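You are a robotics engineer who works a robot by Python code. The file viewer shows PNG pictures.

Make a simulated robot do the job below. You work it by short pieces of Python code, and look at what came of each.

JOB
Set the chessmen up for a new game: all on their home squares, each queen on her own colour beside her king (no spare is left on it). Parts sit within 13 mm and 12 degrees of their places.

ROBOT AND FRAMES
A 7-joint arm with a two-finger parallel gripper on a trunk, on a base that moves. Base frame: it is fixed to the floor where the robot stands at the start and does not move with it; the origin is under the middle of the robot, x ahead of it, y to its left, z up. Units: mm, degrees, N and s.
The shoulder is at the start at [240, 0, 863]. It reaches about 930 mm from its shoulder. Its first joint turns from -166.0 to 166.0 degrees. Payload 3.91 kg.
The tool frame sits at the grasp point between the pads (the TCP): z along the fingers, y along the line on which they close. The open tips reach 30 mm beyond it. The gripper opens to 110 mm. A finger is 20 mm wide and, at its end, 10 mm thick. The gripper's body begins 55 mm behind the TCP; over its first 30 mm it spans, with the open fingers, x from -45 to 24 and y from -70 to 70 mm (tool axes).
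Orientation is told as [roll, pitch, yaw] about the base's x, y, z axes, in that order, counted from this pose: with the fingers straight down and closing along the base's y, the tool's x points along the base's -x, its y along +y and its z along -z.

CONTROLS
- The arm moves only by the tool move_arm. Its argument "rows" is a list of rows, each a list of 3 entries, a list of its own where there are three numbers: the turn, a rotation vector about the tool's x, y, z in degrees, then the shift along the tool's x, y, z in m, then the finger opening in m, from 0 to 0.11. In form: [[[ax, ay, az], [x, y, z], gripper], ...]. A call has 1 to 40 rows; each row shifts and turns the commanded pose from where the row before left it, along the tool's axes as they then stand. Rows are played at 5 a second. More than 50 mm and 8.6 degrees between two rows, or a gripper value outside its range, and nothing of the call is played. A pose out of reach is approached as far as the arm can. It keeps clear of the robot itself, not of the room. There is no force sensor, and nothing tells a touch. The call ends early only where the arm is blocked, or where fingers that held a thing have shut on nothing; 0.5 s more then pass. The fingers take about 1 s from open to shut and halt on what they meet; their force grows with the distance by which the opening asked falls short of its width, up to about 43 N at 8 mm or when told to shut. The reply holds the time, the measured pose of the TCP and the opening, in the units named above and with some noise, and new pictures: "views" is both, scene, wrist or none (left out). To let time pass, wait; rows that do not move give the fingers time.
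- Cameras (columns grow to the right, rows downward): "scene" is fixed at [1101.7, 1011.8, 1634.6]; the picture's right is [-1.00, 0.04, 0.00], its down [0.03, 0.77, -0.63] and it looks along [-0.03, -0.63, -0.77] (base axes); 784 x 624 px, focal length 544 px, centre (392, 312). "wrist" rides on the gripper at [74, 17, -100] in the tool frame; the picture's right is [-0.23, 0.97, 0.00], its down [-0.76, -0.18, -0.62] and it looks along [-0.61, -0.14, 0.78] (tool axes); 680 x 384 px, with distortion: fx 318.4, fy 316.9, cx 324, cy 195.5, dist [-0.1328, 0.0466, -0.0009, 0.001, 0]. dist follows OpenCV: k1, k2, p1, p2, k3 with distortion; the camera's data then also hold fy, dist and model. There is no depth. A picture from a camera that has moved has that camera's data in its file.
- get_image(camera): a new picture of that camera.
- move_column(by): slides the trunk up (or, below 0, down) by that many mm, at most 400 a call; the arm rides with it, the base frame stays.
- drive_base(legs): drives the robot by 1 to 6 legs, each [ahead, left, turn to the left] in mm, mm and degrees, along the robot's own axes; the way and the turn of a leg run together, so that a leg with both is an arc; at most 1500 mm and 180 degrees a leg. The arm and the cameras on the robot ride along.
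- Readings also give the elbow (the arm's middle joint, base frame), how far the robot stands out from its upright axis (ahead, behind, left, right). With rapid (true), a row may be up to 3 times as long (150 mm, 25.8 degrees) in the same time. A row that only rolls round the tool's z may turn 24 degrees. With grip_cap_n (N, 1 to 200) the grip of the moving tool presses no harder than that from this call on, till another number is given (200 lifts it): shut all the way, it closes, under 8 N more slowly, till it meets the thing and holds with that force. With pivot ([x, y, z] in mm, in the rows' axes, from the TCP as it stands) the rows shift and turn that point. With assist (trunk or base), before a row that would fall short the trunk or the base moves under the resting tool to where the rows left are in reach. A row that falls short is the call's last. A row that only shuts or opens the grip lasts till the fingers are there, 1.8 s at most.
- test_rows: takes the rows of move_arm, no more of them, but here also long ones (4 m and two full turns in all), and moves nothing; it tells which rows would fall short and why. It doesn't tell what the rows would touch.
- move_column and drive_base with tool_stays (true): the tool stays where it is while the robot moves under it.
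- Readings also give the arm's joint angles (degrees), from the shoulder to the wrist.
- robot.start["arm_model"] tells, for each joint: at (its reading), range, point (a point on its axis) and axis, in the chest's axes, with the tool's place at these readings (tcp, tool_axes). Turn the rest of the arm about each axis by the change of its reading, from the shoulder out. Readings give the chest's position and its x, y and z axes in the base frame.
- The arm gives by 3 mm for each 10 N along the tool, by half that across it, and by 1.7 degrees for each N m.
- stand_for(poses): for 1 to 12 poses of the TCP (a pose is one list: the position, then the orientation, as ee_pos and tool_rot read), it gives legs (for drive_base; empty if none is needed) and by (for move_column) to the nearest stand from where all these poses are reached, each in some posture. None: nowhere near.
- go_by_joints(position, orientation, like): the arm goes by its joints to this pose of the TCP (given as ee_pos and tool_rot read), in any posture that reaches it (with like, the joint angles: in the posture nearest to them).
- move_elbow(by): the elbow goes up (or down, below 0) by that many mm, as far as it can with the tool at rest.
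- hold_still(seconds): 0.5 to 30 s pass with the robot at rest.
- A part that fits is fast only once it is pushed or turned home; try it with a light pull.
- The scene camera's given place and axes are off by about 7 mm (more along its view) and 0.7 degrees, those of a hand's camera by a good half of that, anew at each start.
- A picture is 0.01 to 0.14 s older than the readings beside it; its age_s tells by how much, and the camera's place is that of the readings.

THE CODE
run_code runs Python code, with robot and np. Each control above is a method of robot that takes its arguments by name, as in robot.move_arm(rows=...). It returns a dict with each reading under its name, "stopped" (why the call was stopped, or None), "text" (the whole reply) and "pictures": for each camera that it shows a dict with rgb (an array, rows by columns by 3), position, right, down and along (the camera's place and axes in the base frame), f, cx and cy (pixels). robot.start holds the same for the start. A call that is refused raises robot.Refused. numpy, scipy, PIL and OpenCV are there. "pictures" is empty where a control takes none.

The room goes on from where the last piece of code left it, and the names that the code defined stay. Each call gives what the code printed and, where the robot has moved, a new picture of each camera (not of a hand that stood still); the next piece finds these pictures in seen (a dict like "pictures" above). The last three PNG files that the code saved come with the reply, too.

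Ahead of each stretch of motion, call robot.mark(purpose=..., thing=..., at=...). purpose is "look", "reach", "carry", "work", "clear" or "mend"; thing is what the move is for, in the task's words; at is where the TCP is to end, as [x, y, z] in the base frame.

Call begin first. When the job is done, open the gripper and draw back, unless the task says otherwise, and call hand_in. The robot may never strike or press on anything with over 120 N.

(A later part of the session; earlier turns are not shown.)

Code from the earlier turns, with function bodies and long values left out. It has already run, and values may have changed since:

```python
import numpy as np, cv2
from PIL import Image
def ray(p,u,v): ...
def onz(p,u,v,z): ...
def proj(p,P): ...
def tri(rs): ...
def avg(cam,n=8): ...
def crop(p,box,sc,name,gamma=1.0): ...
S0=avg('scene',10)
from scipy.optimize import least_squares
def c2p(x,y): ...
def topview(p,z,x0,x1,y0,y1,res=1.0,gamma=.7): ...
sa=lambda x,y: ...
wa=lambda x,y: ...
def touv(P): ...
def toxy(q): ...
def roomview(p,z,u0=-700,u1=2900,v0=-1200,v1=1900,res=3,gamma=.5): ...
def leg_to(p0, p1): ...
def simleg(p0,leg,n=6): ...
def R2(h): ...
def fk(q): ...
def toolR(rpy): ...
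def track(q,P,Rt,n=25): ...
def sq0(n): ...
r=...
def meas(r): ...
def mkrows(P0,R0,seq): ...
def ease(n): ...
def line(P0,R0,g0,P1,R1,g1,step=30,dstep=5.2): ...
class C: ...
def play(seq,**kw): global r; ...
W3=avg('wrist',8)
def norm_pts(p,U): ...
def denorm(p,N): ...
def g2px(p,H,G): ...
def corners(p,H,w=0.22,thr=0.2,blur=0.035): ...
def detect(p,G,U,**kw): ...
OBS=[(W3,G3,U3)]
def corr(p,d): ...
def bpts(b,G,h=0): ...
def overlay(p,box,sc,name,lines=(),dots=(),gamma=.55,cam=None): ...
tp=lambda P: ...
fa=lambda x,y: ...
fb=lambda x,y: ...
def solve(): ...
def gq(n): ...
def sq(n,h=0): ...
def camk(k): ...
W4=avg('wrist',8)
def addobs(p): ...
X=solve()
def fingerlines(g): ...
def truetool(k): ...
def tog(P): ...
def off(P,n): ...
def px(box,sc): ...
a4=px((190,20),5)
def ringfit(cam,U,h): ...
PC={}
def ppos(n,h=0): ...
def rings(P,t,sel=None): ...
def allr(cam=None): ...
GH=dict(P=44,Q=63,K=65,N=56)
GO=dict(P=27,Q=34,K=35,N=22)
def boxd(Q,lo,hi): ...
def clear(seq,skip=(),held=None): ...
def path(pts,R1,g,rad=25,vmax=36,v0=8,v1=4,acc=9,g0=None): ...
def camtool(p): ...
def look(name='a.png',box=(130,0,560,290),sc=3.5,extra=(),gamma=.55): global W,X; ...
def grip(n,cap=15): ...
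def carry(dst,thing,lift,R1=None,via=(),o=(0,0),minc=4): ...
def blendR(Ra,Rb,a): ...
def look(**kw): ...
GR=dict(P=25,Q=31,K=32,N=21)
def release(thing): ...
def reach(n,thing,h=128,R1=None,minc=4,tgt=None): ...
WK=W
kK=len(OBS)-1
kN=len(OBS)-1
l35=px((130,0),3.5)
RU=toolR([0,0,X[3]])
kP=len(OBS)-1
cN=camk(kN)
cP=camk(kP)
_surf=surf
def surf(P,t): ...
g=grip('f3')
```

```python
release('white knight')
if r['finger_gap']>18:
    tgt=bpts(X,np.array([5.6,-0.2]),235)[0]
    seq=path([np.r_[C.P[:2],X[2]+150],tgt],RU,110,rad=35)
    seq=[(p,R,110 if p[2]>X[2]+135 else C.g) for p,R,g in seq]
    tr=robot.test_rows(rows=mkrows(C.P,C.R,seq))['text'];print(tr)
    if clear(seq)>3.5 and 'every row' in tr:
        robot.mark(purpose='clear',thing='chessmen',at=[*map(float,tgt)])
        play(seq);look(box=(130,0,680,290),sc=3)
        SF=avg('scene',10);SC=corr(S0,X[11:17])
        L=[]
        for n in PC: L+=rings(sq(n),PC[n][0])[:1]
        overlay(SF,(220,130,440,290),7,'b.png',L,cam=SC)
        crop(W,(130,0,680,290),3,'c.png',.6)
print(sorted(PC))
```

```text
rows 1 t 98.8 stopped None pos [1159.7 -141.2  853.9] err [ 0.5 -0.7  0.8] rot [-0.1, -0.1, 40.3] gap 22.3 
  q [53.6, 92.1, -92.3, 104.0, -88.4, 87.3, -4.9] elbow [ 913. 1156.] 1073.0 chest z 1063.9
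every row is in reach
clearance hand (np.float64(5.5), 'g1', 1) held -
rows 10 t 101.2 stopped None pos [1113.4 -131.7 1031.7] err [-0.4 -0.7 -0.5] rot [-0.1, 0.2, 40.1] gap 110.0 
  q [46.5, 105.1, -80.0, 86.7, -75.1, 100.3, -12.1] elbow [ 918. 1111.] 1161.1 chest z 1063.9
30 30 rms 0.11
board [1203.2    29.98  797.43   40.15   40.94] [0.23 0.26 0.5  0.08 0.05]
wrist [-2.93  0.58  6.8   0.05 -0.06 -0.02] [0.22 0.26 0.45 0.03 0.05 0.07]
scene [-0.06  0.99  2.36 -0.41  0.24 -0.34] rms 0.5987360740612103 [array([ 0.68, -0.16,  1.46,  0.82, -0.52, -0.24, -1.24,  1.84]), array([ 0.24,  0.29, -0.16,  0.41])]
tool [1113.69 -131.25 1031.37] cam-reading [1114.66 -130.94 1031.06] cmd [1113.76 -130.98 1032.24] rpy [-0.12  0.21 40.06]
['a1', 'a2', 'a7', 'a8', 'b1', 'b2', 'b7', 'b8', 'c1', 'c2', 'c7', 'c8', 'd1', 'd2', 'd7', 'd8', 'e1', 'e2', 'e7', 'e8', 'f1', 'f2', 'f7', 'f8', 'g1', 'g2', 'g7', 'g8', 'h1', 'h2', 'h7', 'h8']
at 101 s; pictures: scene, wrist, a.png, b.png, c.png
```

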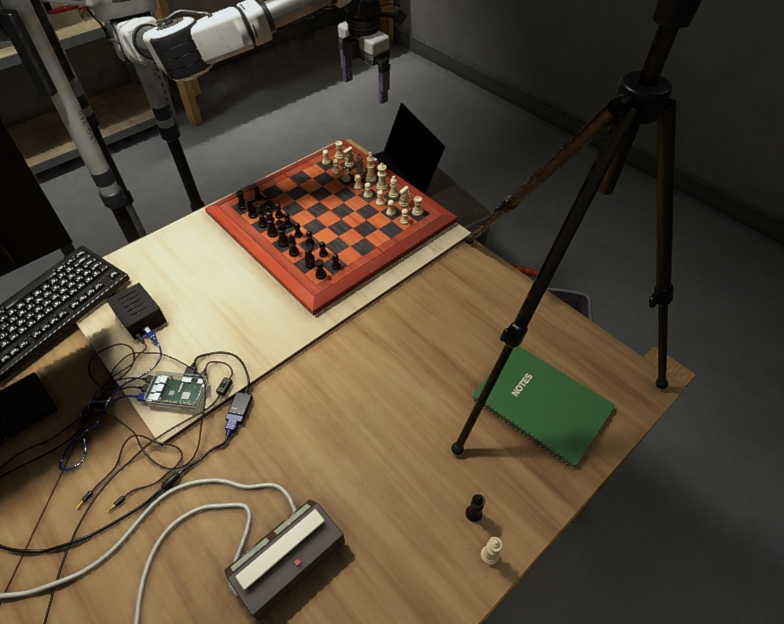

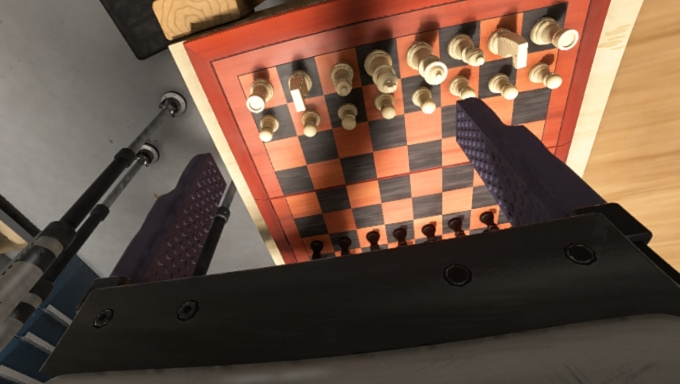

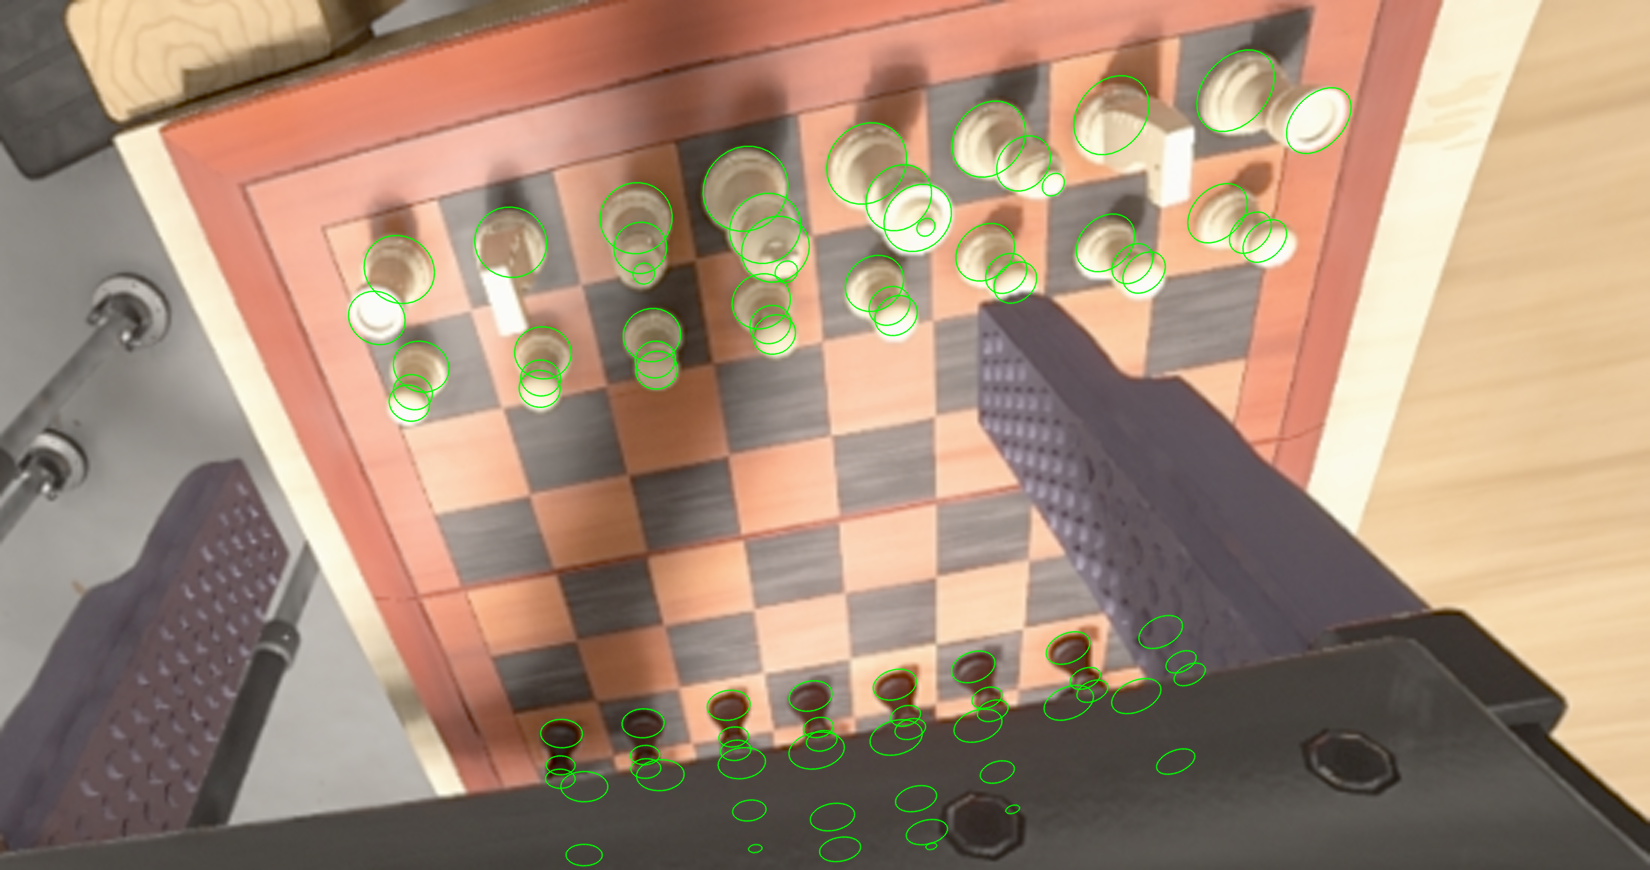

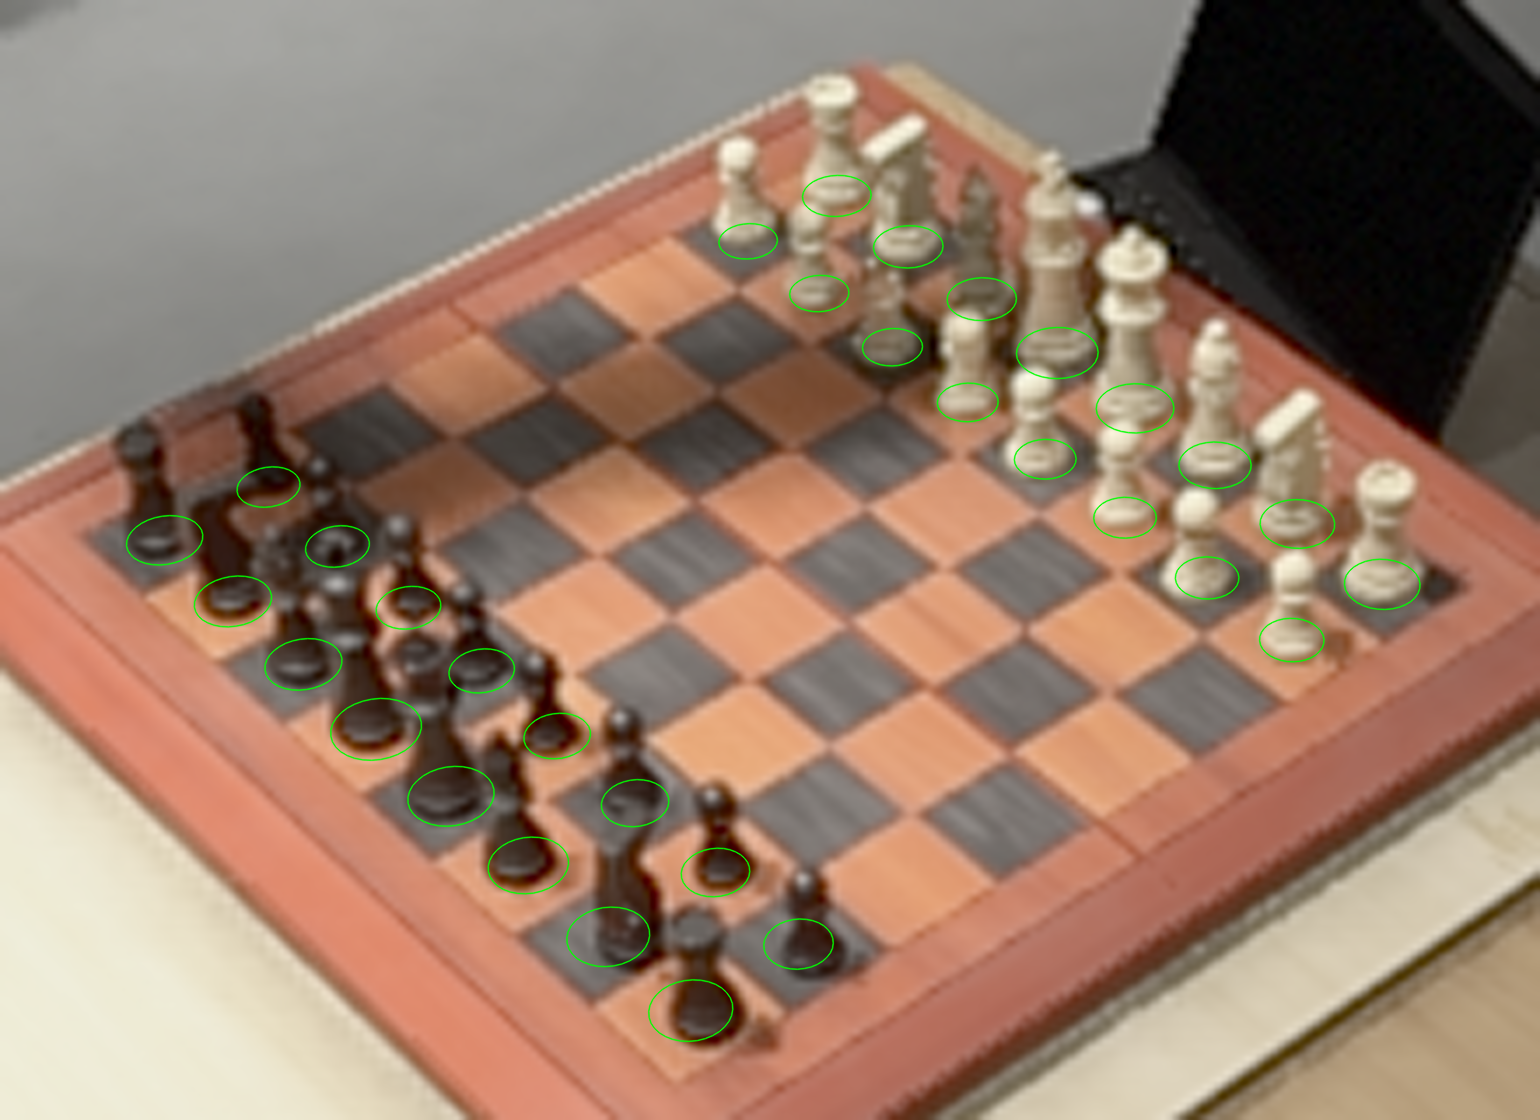

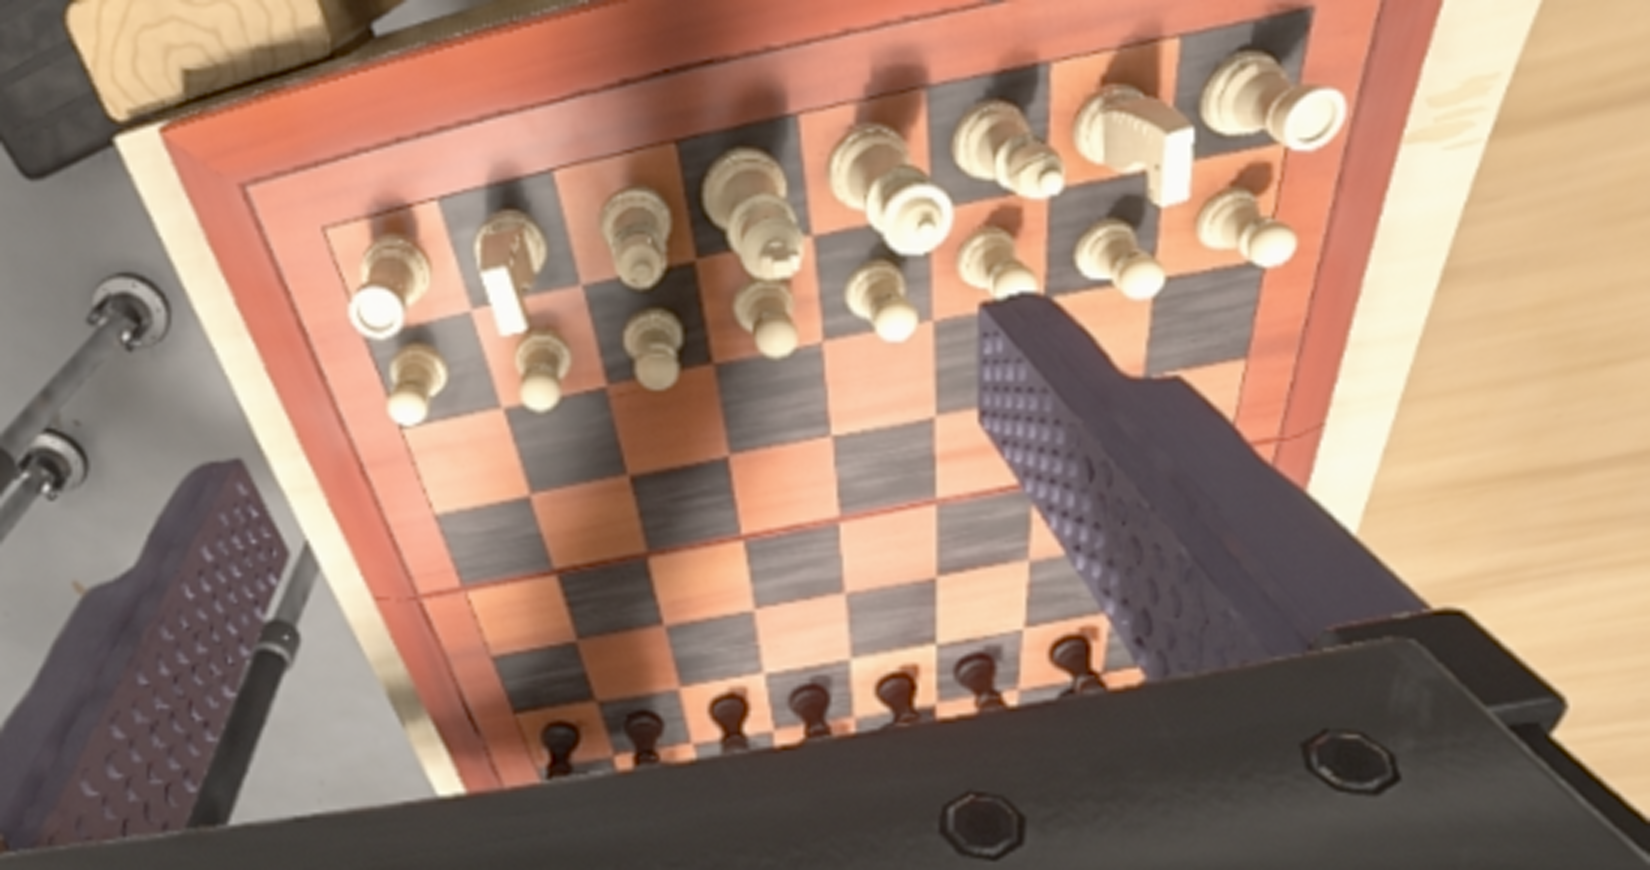

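```python
s7=px((220,130),7);cF=camk(len(OBS)-1);c4=camk(1);c3_=px((130,0),3)
for n,u,h in [('b8',(631,943),4),('a7',(813,952),3),('a7',(804,888),29.5),('a8',(706,1015),4),('a8',(699,930),42),('d8',(446,795),4),('e8',(369,725),4),('e7',(477,667),3)]:
    o=off(onz(SC,*s7(*u),X[2]+h),n);print(n,o,np.linalg.norm(o).round(1))
for n,a,b in [('b1',(1178,131),(1176,203)),('g1',(494,268),(513,333))]:
    d=off(onz(cF,*c3_(*b),X[2]+45),n)-off(onz(cF,*c3_(*a),X[2]+49),n);print(n,np.degrees(np.arctan2(d[0],d[1])).round(1))
def ktop(n,s): return [np.array([bpts(X,gq(n)+(PC[n][1]+[u,s*v])/X[4],h)[0] for u,v,h in [(4.4,14,45),(-4.4,14,45),(-4.4,-8.7,49),(4.4,-8.7,49),(4.4,14,45)]])]
PC['b8'][1]=off(onz(SC,*s7(631,943),X[2]+4),'b8')
tiles=[]
for k in range(len(OBS)):
    cam=camk(k);uv=proj(cam,ppos('b8',35))[0]
    if 0<uv[0]<680 and 30<uv[1]<345 and uv[1]<325-uv[0]*.13 and len(tiles)<6:
        x0=int(np.clip(uv[0]-40,0,600));y0=int(np.clip(uv[1]-50,0,304))
        tiles.append(overlay(OBS[k][0],(x0,y0,x0+80,y0+80),6,None,ktop('b8',-1)+rings(ppos('b8'),'N'),cam=cam,gamma=.45));print(k,uv)
while len(tiles)<6: tiles.append(np.zeros_like(tiles[0]))
Image.fromarray(np.vstack([np.hstack(tiles[:3]),np.hstack(tiles[3:])])).save('a.png')
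k=10;overlay(OBS[k][0],(0,210,130,350),7,'b.png',ktop('b8',-1)+rings(ppos('b8'),'N'),cam=camk(k),gamma=.45)
overlay(WK,(80,100,260,260),5,'c.png',ktop('g8',-1)+rings(ppos('g8'),'N'),cam=camk(kK),gamma=.45);
```

```text
b8 [-10.4  -1.5] 10.5
a7 [-8.2  0.5] 8.2
a7 [-7.1  0.5] 7.1
a8 [-8.  -0.2] 8.0
a8 [-10.5  -0.3] 10.5
d8 [-2.6  2.9] 3.9
e8 [-1.2  2.6] 2.9
e7 [-0.8  1.7] 1.9
b1 -9.9
g1 2.0
0 [208.54 292.03]
1 [275.71 244.05]
5 [366.63 273.92]
10 [ 15.87 314.41]
13 [ 15.74 315.66]
17 [497.67 251.71]
at 101 s; pictures: a.png, b.png, c.png
```

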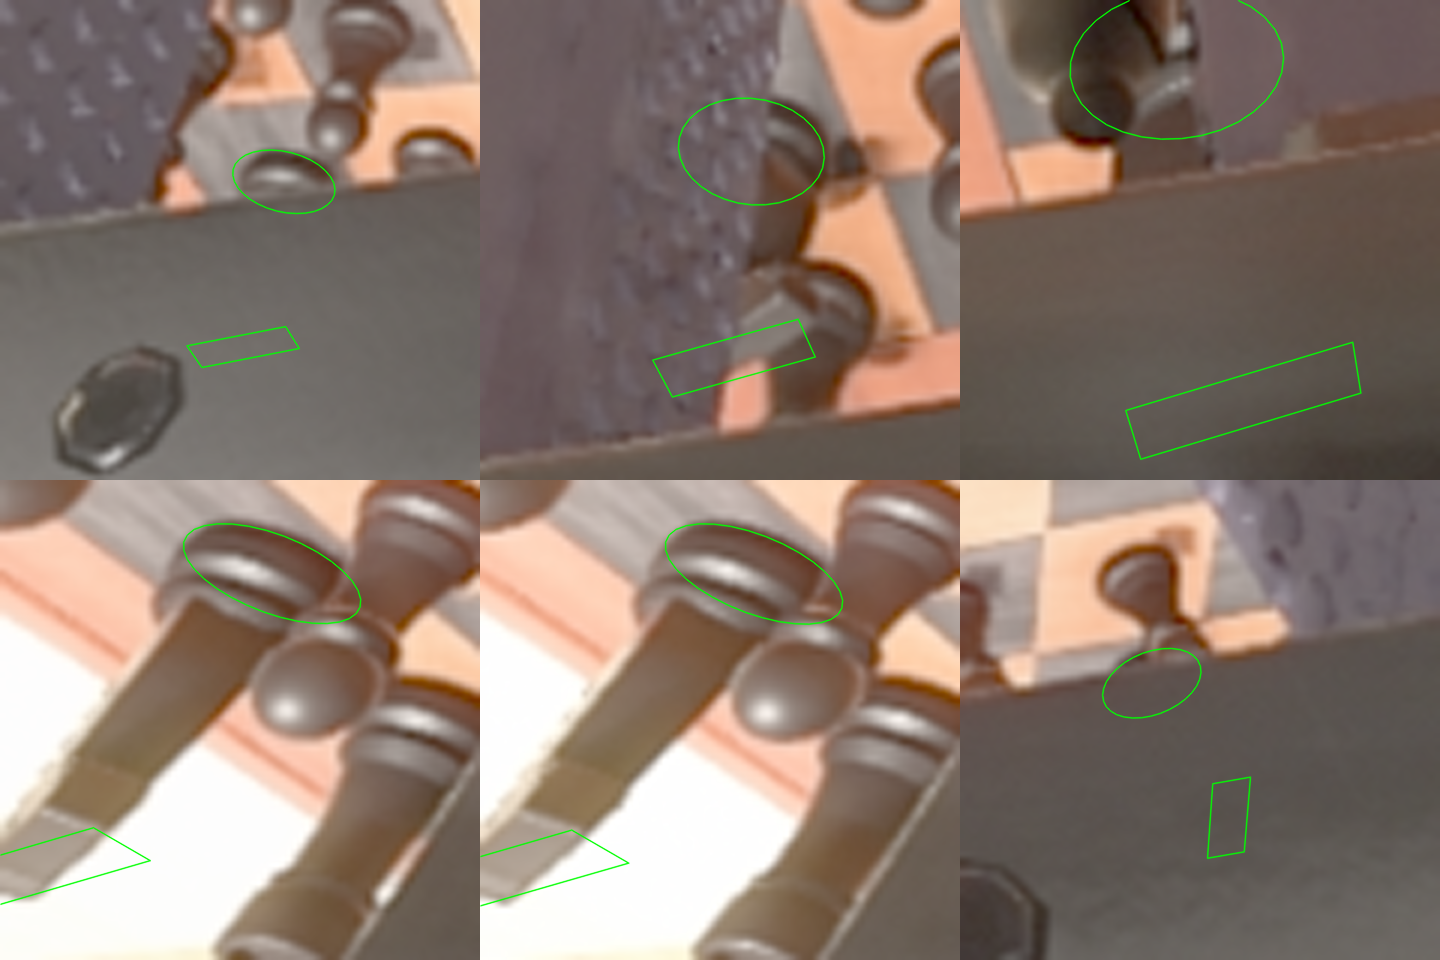

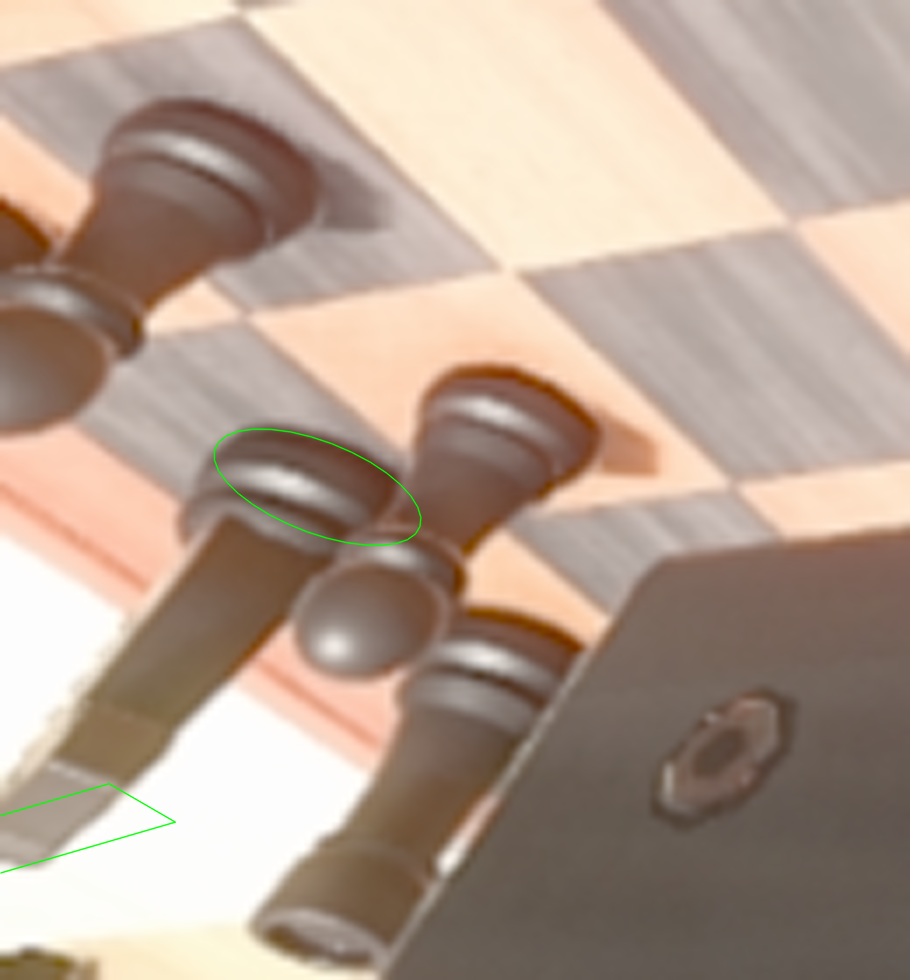

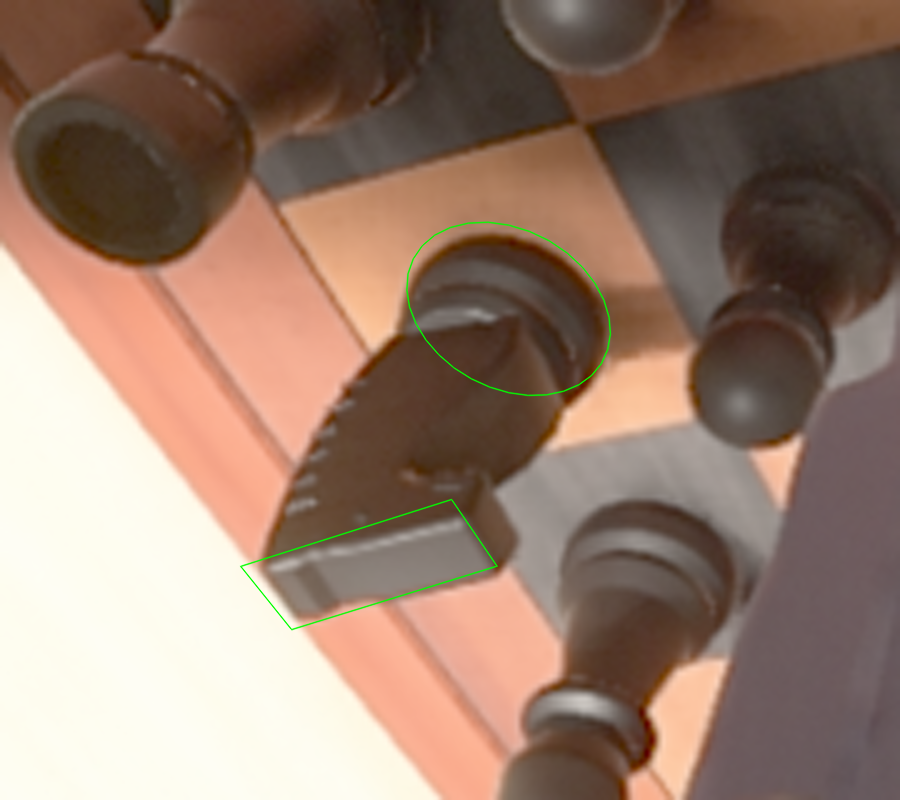

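```python
WF=W;kF=len(OBS)-1
def kpts(n,o,yaw,Q):
    a=np.radians(yaw);f=np.array([np.sin(a),np.cos(a)]);s=np.array([np.cos(a),-np.sin(a)])
    return np.array([bpts(X,gq(n)+(np.array(o)+u*s+v*f)/X[4],h)[0] for u,v,h in Q])
T=[crop(WF,(480,15,540,75),12,None,1.3),crop(W4,(552,143,622,203),12,None,1.3)[:,60:780],crop(WF,(270,60,330,120),12,None,1.3),crop(W3,(312,135,372,195),12,None,1.8)]
Image.fromarray(np.vstack([np.hstack(T[:2]),np.hstack(T[2:])])).save('a.png')
c10=camk(10);p7=px((0,210),7)
print('a8 top',[(off(P,'a8'),P[2]-X[2],e) for P,e in [tri([ray(c10,*p7(322,937)),ray(SC,*s7(699,930))])]])
for n,U,cam in [('b8',[p7(*u) for u in [(213,455),(235,434),(275,428),(330,440),(380,468),(400,495)]],c10),('a8',[p7(*u) for u in [(455,610),(490,606),(540,622),(580,648)]],c10),('a8',[a4(*u) for u in [(500,1087),(530,1097),(550,1120),(555,1145),(545,1170)]],camk(1)),('b8',[a4(*u) for u in [(472,952),(497,965),(512,990),(515,1015)]],camk(1)),('a7',[a4(*u) for u in [(634,1100),(650,1074),(682,1065),(714,1078),(728,1108)]],camk(1))]:
    P=np.array([onz(cam,*u,X[2]+1) for u in U])[:,:2];rr=10.2 if n=='a7' else 12
    s=least_squares(lambda x:np.linalg.norm(P-x,axis=1)-rr,bpts(X,gq(n)+[-.25,0])[0,:2]);print(n,off(s.x,n),s.fun.std().round(2))
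tiles=[]
for yaw in (150,143,136):
    TOP=[(4.2,14,45),(-4.2,14,45),(-4.2,-8.7,49),(4.2,-8.7,49),(4.2,14,45)]
    L=[kpts('b8',(-10,-0.5),yaw,TOP)]
    tiles.append(np.vstack([overlay(OBS[10][0],(0,265,80,345),6,None,L,cam=c10,gamma=.45),overlay(W4,(250,205,310,265),8,None,L,cam=camk(1),gamma=.45)]))
Image.fromarray(np.hstack(tiles)).save('b.png')
```

```text
a8 top [(array([-8.7, -0.4]), np.float64(40.983883730231355), [np.float64(1.0), np.float64(1.0)])]
b8 [-8.6 -3.5] 0.49
a8 [-7.2 -1.1] 0.51
a8 [-10.2  -1.2] 1.64
b8 [-9.4 -3.5] 0.5
a7 [-8.5 -0.2] 0.33
at 101 s; pictures: a.png, b.png
```

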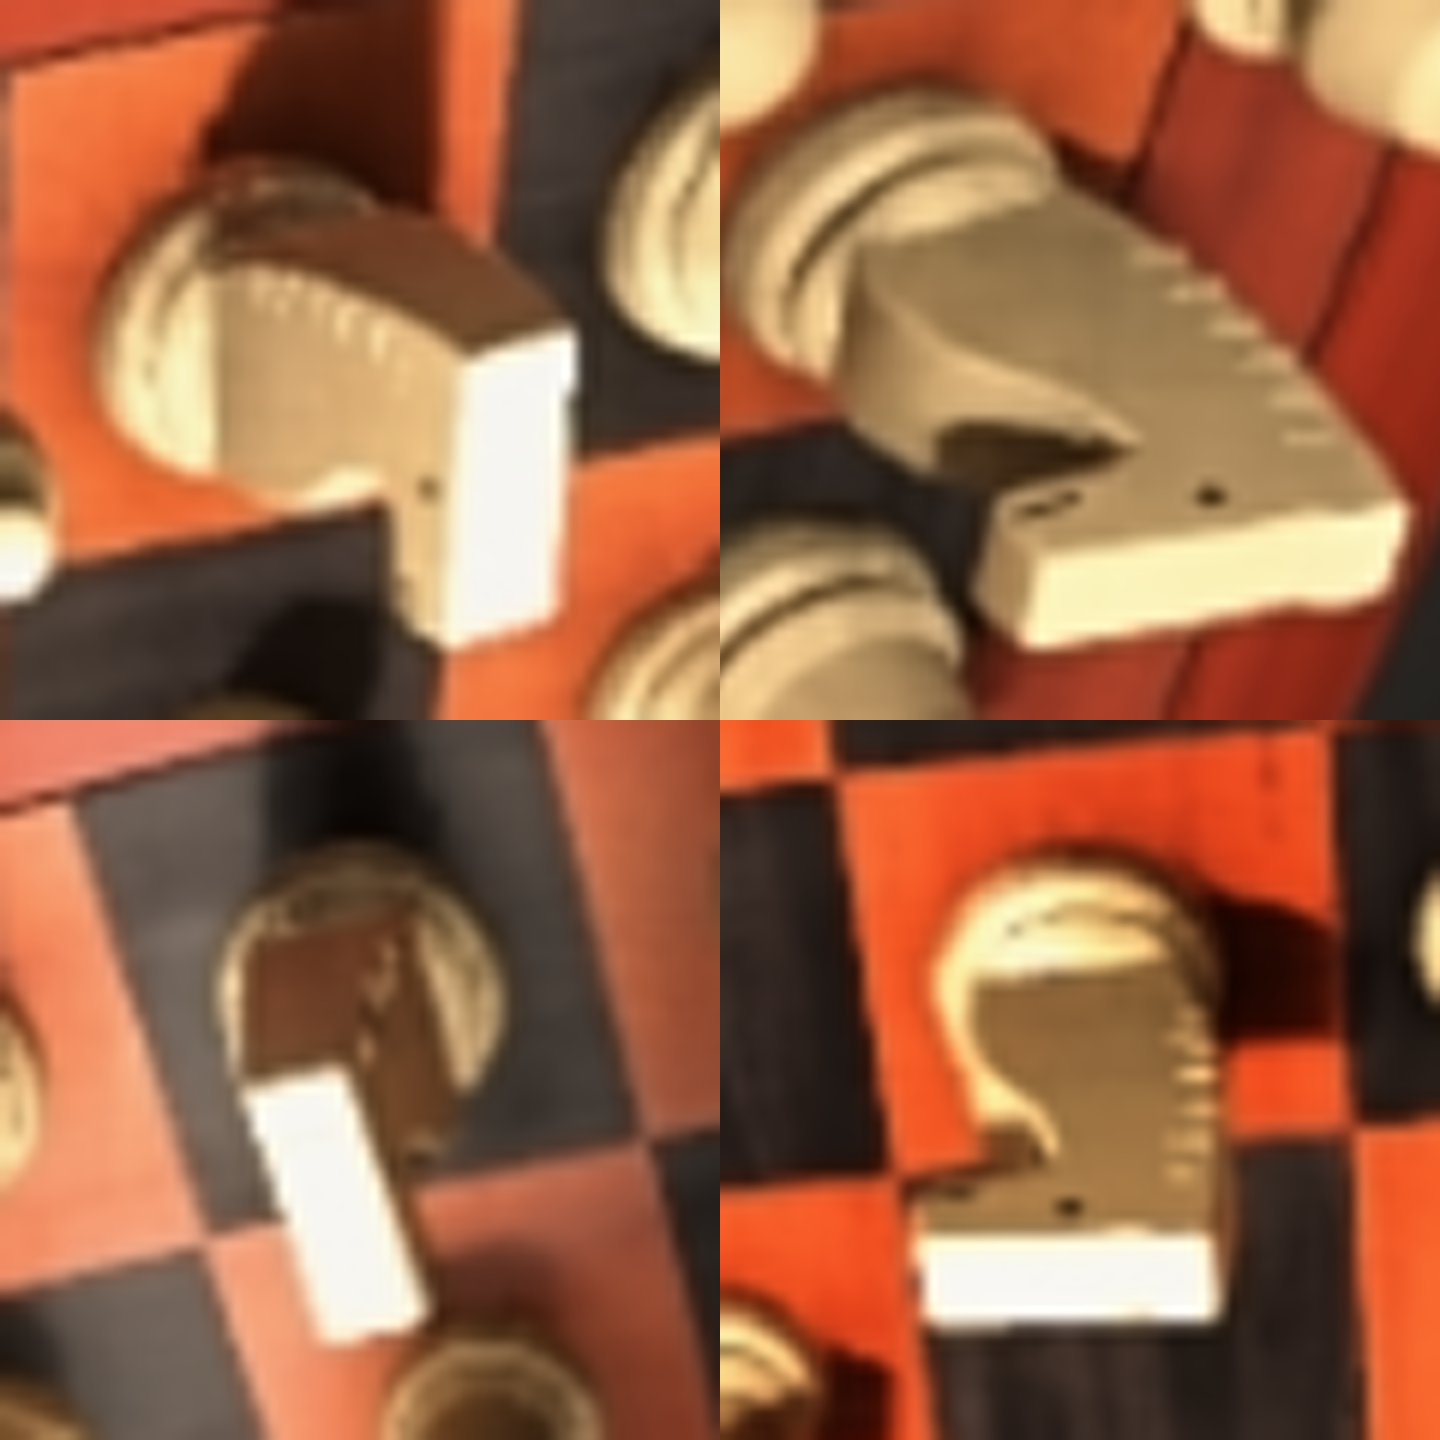

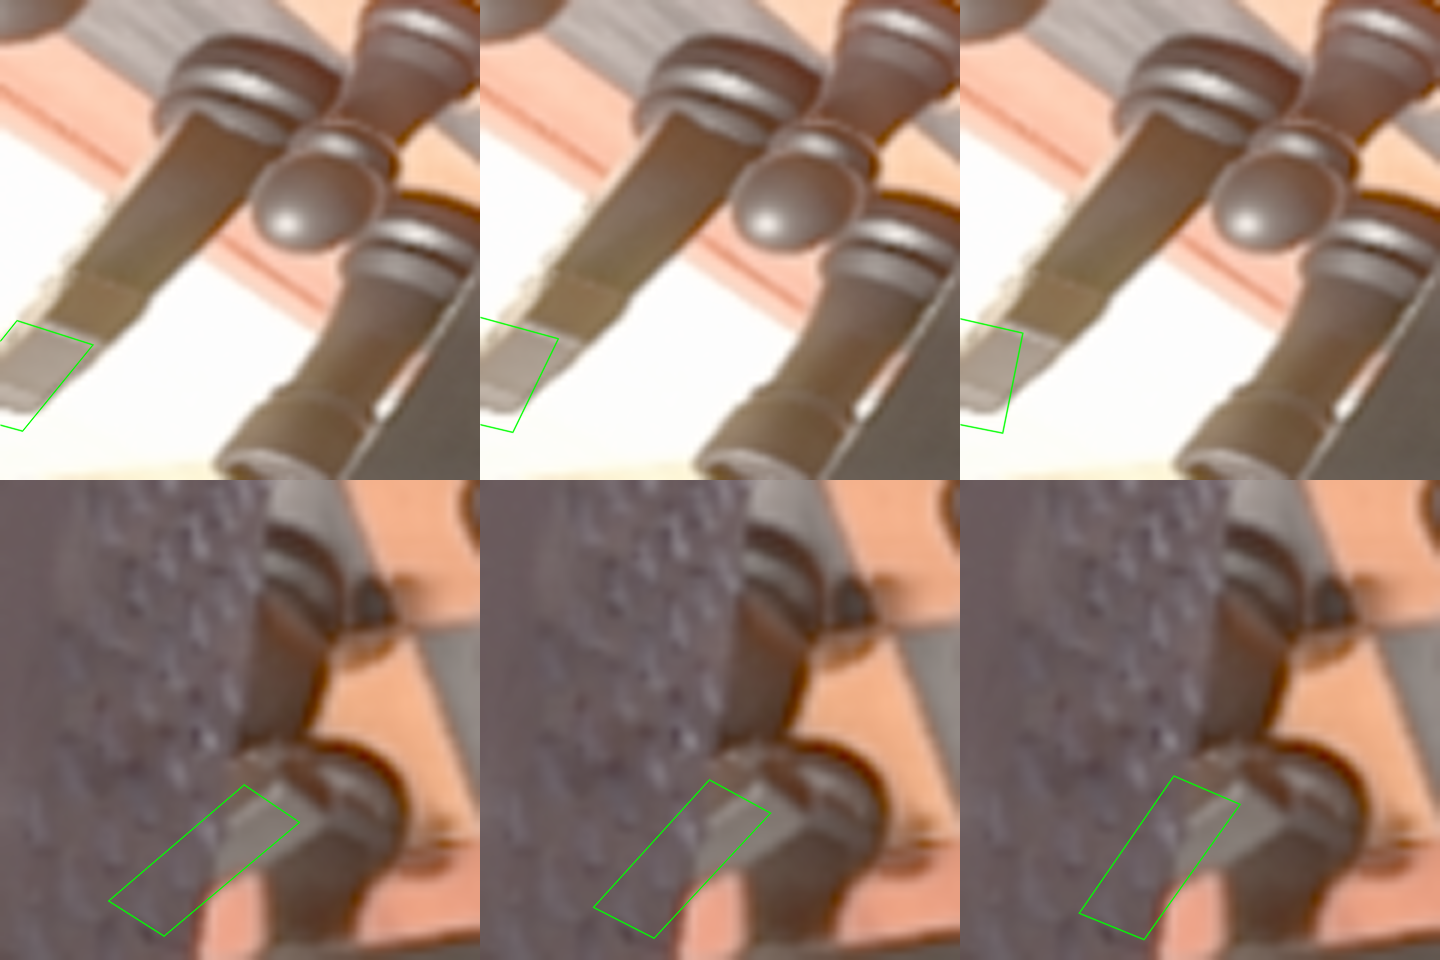

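```python
tF=px((480,15),12);t4=px((557,143),12);cF=camk(kF);c4=camk(1)
B=[]
for a,b in zip([(443,648),(556,612),(574,328),(466,360)],[(1034,556),(1022,648),(1385,595),(1408,503)]):
    P,e=tri([ray(cF,*tF(*a)),ray(c4,*t4(b[0]-720,b[1]))]);B.append(np.r_[off(P,'b1'),P[2]-X[2]]);print(B[-1],e)
B=np.array(B);d=B[:2].mean(0)-B[2:].mean(0);print('b1',np.degrees(np.arctan2(d[0],d[1])))
PC['b8'][1]=np.array([-9.3,-2.8]);PC['a8'][1]=np.array([-8.5,-1.]);PC['a7'][1]=np.array([-8.,0])
tiles=[]
for yaw in (157,154,151):
    TOP=[(3.8,13.5,44.5),(-3.8,13.5,44.5),(-3.8,-8.2,48),(3.8,-8.2,48),(3.8,13.5,44.5)]
    L=[kpts('b8',PC['b8'][1],yaw,TOP)]+rings(ppos('b8'),'N')
    tiles.append(np.vstack([overlay(OBS[10][0],(0,265,80,345),6,None,L,cam=c10,gamma=.45),overlay(W4,(250,205,310,265),8,None,L,cam=c4,gamma=.45),overlay(SF,(290,237,330,277),12,None,L,cam=SC,gamma=.45)]))
Image.fromarray(np.hstack(tiles)).save('b.png')
RK=toolR([0,0,X[3]+26])
print(RK[:,0],np.diff(kpts('b8',(0,0),154,[(0,0,0),(0,1,0)]),axis=0))
seq=path([ppos('b8',150),ppos('b8',GH['N'])],RK,25,rad=35)
print(robot.test_rows(rows=mkrows(C.P,C.R,seq))['text']);clear(seq,skip=['b8'])
c=np.array(r['chest position']);Rc=np.array(r['chest axes']).T
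q=track(np.array(r['joint angles']),Rc.T@(ppos('b8',56)-c),Rc.T@RK);el=Rc@fk(q)[2][3]+c;print(q,touv(el),el[2],touv(ppos('b8')))
```

```text
[ 3.9  16.3  45.05] [np.float64(0.1), np.float64(0.1)]
[-4.4 15.  45.4] [np.float64(0.1), np.float64(0.1)]
[-1.5  -7.   48.85] [np.float64(0.2), np.float64(0.2)]
[ 6.2  -6.1  48.45] [np.float64(0.0), np.float64(0.0)]
b1 -6.679886063222552
[-0.4  -0.91  0.  ] [[-0.4  -0.91  0.  ]]
every row is in reach
clearance hand (np.float64(7.0), 'a8', 17) held -
[ 70.97  89.32 -89.92  69.9  -90.67  89.85 -82.19] [ 952.28 1256.24] 1059.756874223664 [ 634.63 1083.39]
at 101 s; pictures: scene, wrist, b.png
```

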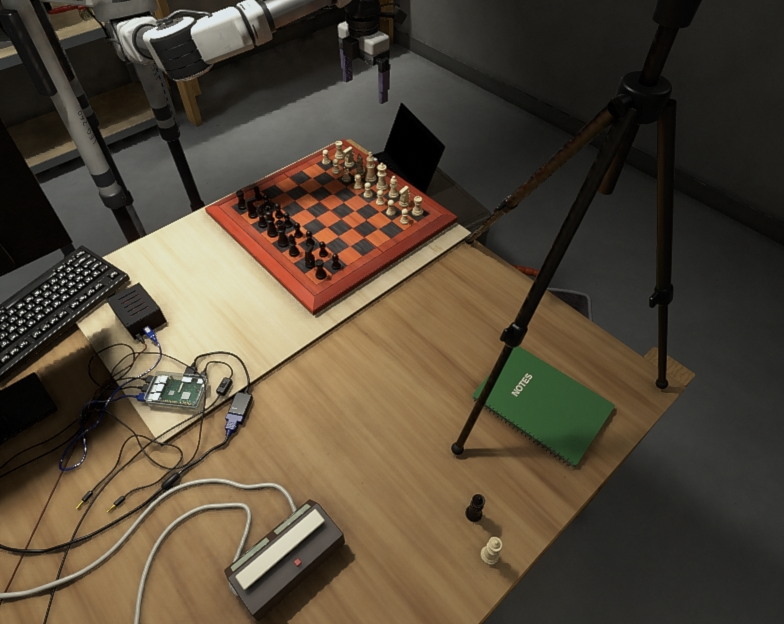

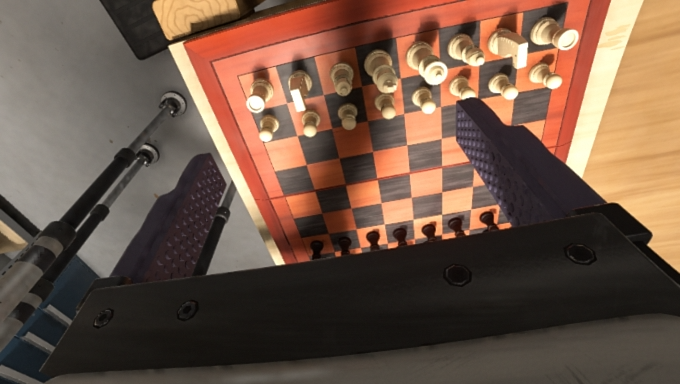

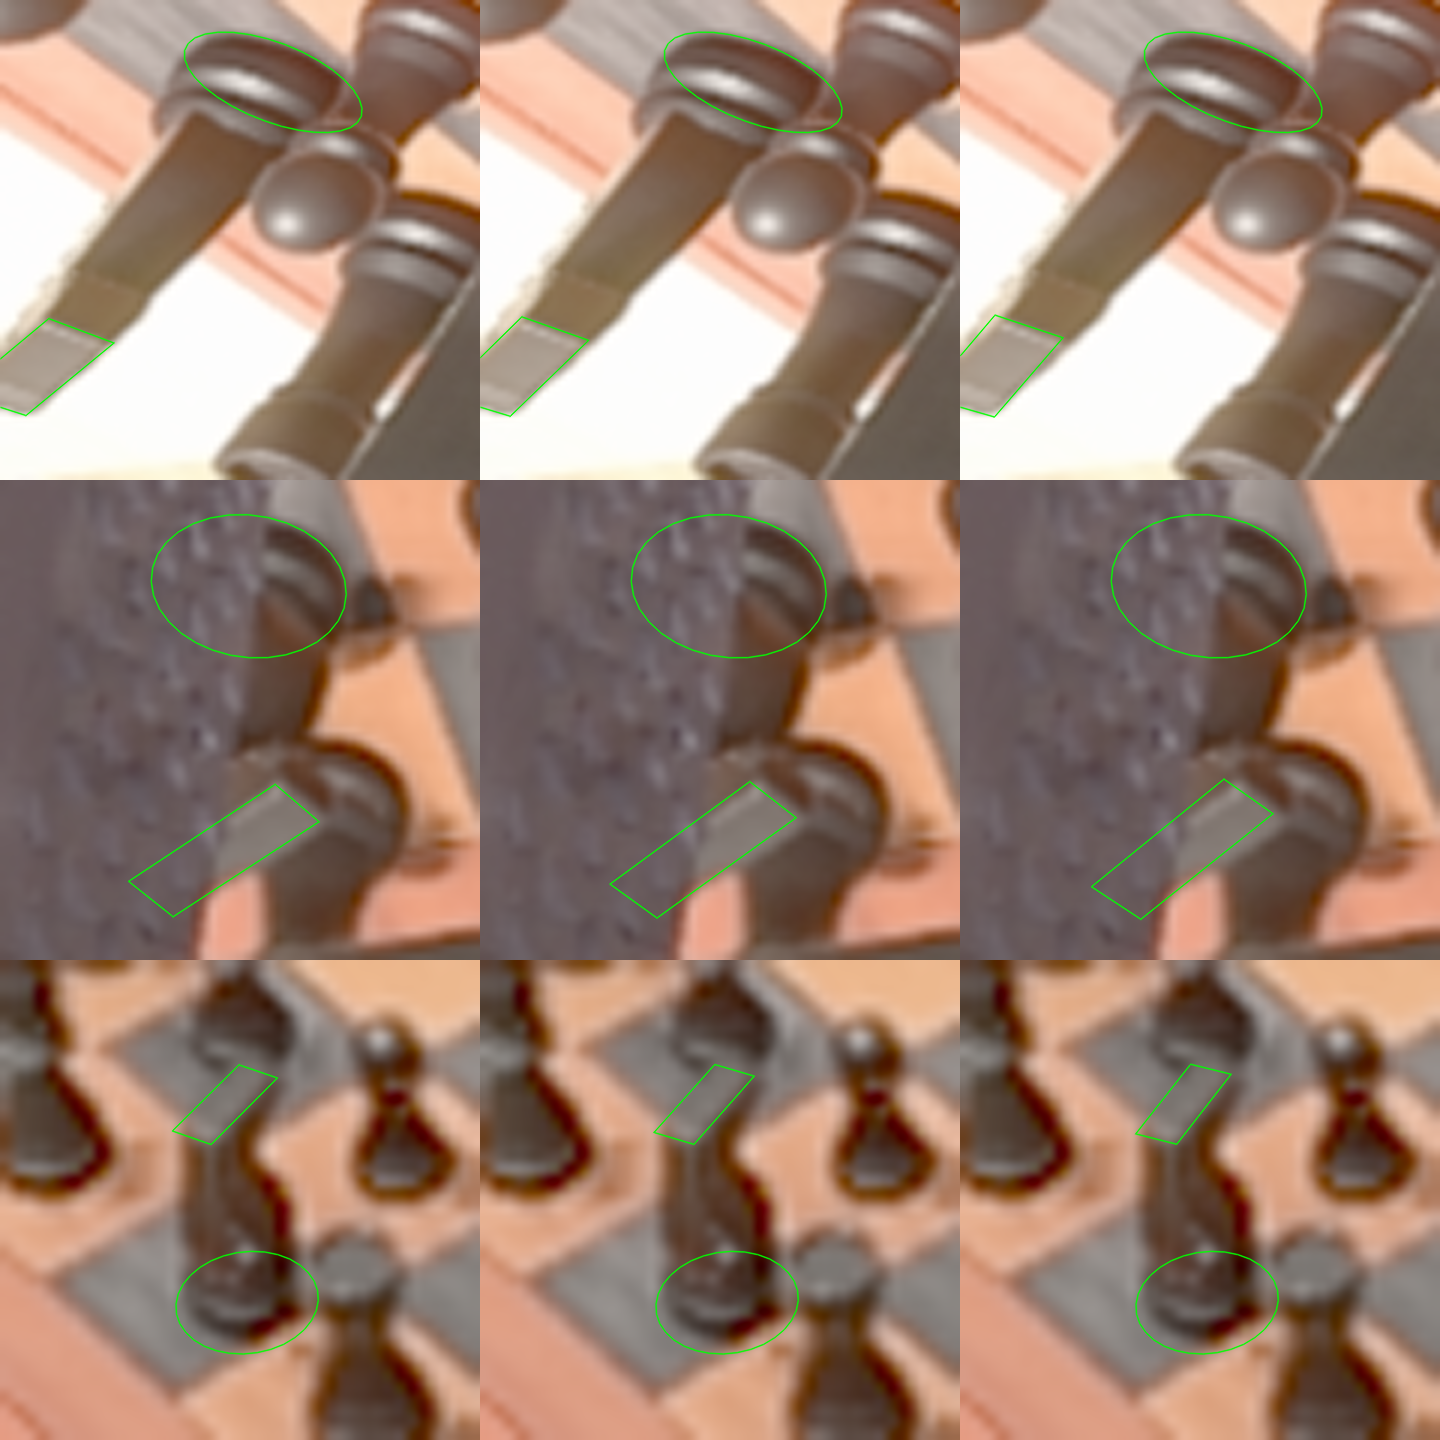

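```python
RK=toolR([0,0,X[3]+24]);tgt=ppos('b8',GH['N'])
seq=path([ppos('b8',145),tgt],RK,23,rad=35)
tr=robot.test_rows(rows=mkrows(C.P,C.R,seq))['text'];print(tr)
if clear(seq,skip=['b8'])>5 and 'every row' in tr:
    robot.mark(purpose='reach',thing='black knight',at=[*map(float,tgt)])
    play(seq);look(extra=[kpts('b8',PC['b8'][1],156,TOP)],gamma=.45)
```

```text
every row is in reach
clearance hand (np.float64(7.8), 'a8', 17) held -
rows 17 t 105.0 stopped None pos [1236.   207.4  871.6] err [-2.6  1.5 18.2] rot [2.6, -0.7, 64.1] gap 59.9 
  q [71.8, 89.6, -88.0, 71.7, -92.1, 89.3, -79.3] elbow [ 958. 1261.] 1064.4 chest z 1064.5
no grid OpenCV(4.12.0) /io/opencv/modules/calib3d/src/undistort.dispatch.cpp:347: error: (-215:Assertion failed) CV_IS_MAT(_src) && CV_IS_MAT(_dst) && (_src->rows == 1 || _src->cols == 1) && (_dst->rows == 1 || _dst->cols == 1) && _src->cols + _src->rows - 1 == _dst->rows + _dst->cols - 1 && (CV_MAT_TYPE(_src->type) == CV_32FC2 || CV_MAT_TYPE(_src->type) == CV_64FC2) && (CV_MAT_TYPE(_dst->type) == CV_32FC2 || CV_MAT_TYPE(_dst->type) == CV_64FC2) in function 'cvUndistortPointsInternal'

tool [1236.33  206.47  870.12] cam-reading [1236.33  206.47  870.12] cmd [1238.59  205.91  853.43] rpy [ 2.83 -0.64 64.1 ]
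at 105 s; pictures: scene, wrist, a.png
```

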